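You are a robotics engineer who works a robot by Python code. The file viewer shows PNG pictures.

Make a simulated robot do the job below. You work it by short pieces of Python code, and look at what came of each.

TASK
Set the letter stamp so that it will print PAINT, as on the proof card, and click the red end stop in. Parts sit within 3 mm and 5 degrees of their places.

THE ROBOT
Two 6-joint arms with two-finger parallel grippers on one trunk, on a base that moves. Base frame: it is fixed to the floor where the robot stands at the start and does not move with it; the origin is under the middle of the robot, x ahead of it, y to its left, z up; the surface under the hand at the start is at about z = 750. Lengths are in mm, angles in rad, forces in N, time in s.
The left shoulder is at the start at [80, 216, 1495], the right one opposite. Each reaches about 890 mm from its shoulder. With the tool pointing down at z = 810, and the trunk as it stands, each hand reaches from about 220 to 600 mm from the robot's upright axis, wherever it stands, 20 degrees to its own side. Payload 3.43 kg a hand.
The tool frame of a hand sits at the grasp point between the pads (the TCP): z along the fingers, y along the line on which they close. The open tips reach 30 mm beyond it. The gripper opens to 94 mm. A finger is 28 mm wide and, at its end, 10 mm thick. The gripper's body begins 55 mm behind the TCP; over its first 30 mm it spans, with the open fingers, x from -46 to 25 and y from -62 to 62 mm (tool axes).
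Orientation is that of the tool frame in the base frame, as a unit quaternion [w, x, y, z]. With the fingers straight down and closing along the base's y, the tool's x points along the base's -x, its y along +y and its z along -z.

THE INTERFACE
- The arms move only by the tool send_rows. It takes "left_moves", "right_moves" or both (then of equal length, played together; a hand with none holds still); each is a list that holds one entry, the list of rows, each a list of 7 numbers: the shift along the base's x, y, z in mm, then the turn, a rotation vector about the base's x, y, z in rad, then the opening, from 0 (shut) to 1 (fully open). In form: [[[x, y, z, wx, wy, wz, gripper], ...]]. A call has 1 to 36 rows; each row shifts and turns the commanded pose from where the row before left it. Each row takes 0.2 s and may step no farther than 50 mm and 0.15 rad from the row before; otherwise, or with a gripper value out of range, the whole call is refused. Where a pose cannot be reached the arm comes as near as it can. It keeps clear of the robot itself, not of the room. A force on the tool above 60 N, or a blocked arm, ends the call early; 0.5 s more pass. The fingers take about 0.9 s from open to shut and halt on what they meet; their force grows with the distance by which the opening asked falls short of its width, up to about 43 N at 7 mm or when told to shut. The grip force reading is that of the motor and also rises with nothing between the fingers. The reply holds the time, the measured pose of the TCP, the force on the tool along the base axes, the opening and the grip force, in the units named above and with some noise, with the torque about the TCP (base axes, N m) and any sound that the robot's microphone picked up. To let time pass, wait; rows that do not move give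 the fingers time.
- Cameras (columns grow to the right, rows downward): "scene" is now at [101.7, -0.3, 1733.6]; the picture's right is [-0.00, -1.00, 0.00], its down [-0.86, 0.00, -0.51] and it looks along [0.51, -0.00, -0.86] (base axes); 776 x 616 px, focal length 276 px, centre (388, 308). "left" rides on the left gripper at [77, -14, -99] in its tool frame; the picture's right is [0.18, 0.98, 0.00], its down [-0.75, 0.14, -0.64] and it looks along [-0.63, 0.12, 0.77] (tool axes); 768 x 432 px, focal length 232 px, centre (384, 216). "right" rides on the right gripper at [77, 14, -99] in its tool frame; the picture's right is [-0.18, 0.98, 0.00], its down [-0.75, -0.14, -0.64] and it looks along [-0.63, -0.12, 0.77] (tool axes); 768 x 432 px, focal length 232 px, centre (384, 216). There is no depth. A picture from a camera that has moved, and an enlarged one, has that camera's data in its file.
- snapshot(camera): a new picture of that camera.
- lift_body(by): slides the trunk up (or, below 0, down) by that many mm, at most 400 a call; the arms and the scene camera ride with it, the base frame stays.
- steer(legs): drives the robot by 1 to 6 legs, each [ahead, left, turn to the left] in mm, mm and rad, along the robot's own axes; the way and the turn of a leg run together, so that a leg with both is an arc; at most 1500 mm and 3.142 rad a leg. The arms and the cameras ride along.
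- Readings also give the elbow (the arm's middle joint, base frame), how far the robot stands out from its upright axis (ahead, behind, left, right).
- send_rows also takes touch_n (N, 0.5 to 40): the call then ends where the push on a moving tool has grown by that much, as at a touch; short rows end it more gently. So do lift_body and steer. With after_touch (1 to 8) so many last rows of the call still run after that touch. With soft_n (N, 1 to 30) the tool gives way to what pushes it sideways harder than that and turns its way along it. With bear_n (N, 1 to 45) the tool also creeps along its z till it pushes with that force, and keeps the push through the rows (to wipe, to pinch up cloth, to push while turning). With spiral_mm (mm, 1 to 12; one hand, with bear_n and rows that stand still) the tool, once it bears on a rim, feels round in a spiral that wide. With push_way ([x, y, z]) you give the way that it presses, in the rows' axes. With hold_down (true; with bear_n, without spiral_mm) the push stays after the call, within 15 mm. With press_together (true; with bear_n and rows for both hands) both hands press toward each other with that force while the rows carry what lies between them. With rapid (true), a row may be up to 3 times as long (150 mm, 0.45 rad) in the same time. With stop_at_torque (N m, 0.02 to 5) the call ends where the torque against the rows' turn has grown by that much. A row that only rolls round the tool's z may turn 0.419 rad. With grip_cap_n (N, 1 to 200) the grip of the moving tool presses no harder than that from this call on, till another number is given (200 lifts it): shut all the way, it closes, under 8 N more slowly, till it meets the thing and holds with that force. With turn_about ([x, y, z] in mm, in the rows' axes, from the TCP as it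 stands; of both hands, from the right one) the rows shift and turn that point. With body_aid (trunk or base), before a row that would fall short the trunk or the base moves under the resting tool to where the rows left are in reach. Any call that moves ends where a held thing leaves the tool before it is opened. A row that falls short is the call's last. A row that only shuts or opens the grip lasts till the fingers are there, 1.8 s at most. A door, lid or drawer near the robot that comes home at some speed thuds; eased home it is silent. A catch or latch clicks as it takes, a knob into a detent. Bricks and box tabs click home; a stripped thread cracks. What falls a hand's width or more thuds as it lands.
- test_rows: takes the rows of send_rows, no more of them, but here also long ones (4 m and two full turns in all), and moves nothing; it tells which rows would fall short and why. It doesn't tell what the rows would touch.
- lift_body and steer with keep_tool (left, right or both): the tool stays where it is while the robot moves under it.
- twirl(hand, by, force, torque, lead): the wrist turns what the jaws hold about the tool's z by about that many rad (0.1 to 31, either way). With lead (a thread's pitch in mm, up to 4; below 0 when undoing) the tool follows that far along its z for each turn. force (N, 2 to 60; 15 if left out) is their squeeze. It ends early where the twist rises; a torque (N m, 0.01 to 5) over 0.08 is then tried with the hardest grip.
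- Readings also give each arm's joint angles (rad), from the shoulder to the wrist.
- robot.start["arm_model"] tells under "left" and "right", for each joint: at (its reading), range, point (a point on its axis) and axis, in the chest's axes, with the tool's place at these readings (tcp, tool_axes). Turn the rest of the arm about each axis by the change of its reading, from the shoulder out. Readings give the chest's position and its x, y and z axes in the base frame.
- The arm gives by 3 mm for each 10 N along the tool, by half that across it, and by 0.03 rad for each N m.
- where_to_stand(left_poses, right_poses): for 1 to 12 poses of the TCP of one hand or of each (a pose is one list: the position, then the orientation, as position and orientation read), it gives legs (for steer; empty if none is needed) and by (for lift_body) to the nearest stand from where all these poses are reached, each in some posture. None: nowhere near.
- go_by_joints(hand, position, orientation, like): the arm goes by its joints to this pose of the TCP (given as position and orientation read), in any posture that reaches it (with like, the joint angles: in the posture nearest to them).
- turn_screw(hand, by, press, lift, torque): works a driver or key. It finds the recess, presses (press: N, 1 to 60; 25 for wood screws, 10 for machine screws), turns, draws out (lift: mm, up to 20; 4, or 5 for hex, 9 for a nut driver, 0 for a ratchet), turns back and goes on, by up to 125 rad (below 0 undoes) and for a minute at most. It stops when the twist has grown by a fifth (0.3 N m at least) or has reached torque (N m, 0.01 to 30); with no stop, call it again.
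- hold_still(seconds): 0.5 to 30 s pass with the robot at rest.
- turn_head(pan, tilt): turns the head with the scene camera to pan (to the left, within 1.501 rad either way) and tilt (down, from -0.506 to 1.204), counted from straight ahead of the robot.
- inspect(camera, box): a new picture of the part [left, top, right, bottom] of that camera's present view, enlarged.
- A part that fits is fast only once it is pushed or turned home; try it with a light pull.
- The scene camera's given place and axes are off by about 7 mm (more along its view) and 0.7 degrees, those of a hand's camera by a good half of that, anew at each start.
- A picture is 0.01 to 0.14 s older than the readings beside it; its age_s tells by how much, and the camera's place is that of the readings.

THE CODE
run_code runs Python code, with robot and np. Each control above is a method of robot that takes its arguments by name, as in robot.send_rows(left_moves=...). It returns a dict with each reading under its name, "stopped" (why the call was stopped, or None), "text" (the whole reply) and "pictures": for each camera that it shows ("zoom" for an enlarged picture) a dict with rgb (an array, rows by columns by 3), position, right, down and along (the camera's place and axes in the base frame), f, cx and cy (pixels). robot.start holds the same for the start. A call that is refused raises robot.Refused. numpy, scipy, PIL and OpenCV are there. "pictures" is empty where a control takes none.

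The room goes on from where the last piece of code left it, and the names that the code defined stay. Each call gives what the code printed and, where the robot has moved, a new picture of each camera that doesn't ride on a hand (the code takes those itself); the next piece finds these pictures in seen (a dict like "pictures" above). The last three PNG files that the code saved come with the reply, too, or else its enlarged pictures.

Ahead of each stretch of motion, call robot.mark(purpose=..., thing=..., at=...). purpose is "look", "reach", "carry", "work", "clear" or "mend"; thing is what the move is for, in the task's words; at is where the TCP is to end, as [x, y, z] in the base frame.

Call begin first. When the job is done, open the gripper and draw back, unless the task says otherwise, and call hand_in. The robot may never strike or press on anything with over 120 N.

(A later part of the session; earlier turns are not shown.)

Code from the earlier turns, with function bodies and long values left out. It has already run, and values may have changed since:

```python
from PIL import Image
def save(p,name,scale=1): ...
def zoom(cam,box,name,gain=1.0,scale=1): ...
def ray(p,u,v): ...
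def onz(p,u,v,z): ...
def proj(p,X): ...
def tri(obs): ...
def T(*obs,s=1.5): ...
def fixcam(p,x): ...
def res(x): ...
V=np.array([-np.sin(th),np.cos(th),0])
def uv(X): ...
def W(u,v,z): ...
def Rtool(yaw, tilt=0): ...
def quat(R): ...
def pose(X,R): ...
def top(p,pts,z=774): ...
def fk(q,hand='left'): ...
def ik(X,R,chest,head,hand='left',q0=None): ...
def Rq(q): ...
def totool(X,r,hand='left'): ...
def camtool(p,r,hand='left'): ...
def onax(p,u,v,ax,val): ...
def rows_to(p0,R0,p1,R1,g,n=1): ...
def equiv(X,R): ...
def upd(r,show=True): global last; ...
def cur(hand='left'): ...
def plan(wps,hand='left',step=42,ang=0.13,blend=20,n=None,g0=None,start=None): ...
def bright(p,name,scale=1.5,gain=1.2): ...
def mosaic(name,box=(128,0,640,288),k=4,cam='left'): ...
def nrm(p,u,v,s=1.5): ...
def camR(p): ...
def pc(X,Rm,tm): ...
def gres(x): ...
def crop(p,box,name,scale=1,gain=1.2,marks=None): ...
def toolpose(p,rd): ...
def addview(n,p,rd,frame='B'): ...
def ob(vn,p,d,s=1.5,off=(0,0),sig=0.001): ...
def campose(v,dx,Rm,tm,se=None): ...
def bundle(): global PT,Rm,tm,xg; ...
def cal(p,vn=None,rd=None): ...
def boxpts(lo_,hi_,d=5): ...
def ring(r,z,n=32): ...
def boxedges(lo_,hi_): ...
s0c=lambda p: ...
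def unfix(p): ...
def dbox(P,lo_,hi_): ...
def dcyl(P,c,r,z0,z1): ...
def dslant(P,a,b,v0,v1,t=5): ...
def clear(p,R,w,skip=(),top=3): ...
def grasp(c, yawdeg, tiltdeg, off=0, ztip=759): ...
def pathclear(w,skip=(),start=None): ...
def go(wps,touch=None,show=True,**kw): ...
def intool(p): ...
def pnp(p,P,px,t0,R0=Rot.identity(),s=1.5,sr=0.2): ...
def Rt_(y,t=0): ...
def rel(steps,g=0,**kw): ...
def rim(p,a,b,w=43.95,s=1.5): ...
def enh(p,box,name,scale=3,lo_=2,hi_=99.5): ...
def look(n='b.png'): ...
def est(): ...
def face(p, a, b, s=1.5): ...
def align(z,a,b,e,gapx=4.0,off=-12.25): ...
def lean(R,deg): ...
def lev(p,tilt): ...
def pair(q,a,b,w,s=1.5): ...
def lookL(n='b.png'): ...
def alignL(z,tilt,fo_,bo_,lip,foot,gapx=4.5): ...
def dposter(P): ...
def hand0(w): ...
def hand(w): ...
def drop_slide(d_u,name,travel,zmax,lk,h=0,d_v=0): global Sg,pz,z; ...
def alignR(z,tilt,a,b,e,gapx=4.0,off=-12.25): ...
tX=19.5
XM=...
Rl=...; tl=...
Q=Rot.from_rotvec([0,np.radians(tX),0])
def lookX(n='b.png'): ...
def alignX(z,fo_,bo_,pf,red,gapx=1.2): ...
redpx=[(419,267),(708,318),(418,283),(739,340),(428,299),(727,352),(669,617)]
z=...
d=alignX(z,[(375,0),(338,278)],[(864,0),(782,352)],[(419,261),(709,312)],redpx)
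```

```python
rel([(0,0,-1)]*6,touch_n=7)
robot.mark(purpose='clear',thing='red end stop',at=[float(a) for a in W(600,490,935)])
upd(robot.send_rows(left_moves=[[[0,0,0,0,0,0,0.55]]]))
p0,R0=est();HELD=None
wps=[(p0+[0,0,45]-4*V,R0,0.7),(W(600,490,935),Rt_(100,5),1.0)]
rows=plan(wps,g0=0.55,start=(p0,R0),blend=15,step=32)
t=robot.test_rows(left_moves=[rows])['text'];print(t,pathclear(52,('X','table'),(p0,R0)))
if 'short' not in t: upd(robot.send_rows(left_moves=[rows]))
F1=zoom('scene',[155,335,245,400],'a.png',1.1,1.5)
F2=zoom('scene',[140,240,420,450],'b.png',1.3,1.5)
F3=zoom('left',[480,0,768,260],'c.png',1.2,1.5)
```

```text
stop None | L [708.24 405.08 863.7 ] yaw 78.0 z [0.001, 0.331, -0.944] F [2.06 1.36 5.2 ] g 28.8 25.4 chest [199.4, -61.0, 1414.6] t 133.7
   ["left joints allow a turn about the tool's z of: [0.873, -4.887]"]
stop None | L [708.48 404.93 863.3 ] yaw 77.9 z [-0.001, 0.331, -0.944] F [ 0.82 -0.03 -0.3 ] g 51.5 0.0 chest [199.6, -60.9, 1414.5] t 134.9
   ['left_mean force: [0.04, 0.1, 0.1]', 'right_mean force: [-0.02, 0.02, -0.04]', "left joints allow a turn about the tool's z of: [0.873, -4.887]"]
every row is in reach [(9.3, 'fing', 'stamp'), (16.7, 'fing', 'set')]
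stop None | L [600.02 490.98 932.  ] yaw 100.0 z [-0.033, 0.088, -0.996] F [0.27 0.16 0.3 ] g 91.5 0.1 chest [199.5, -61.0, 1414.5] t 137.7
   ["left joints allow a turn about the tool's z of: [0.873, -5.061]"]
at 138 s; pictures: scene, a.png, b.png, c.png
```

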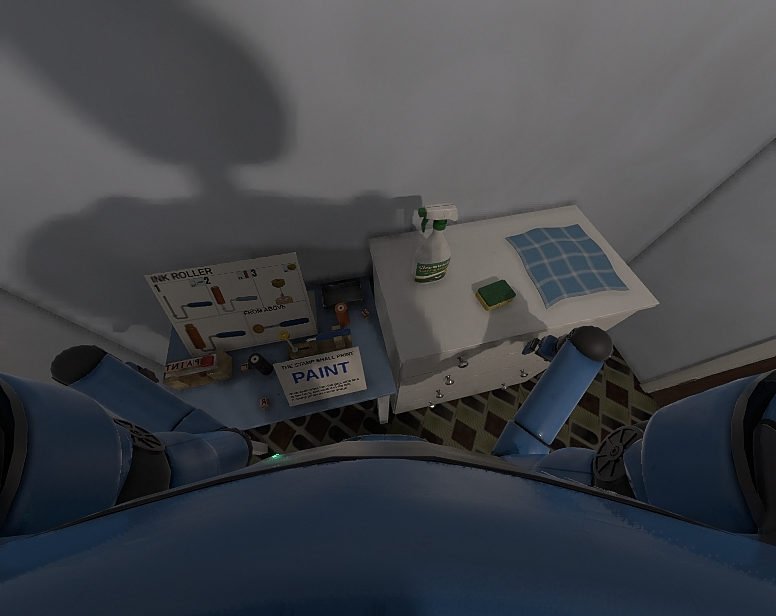

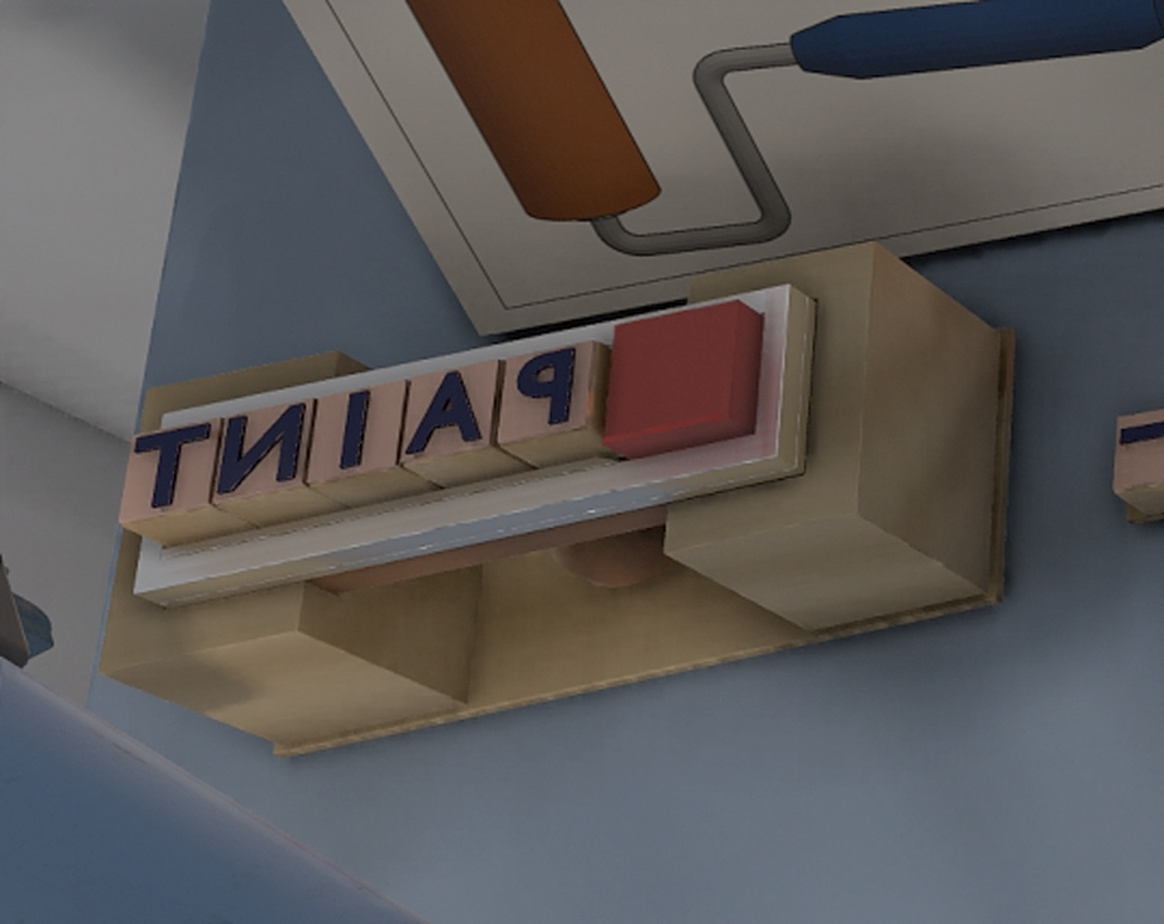

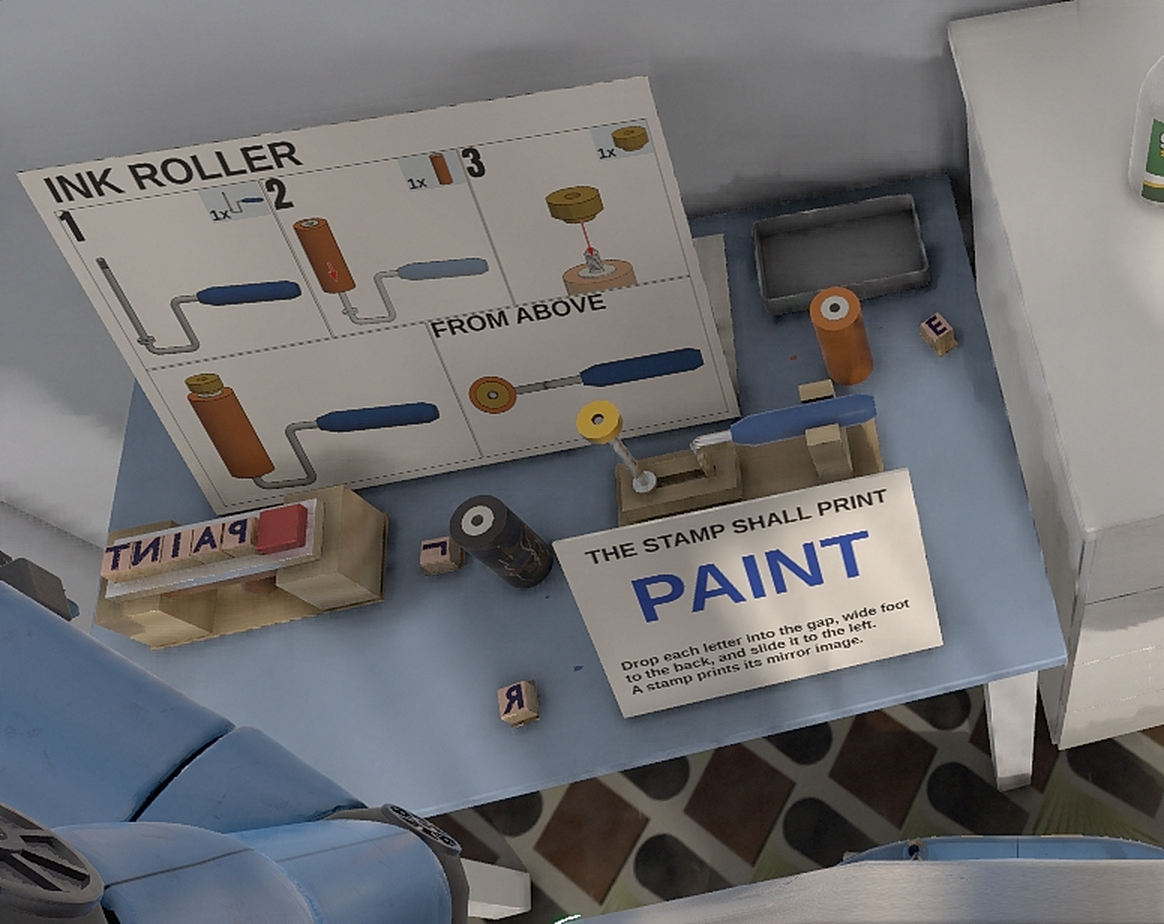

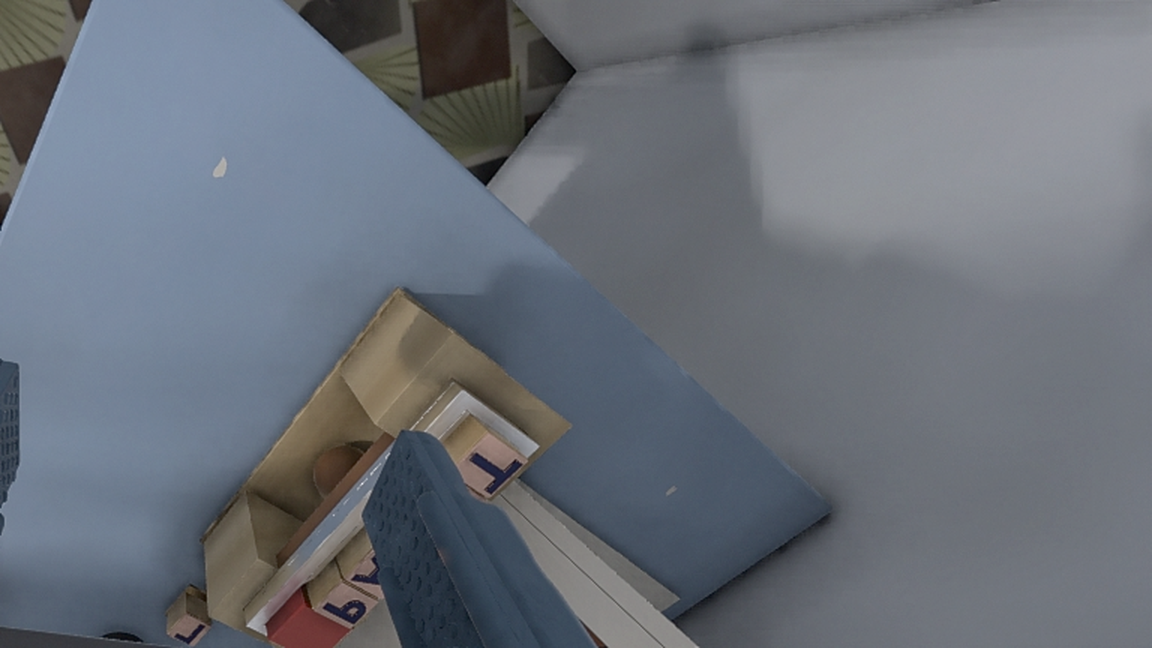

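```python
Image.open('a.png').crop((60,220,900,660)).transpose(Image.FLIP_LEFT_RIGHT).save('proof.png')
q=cal(F1,'s1')
print([uv(onz(q,a/1.5,b/1.5,843)).round(1).tolist() for a,b in [(170,469),(263,449),(356,430),(451,410),(545,390)]], uv(onz(q,672/1.5,371/1.5,838.5)))
```

```text
[[709.8, 521.6, 843.0], [709.9, 501.7, 843.0], [709.9, 481.7, 843.0], [710.0, 461.1, 843.0], [710.1, 440.6, 843.0]] [710.49 415.13 838.5 ]
at 138 s; pictures: proof.png
```

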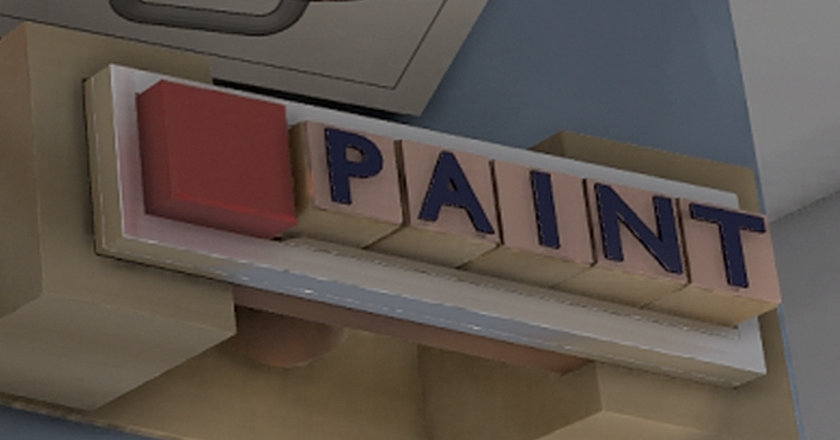

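Request:
hand_in()

```text
Handed in.
```

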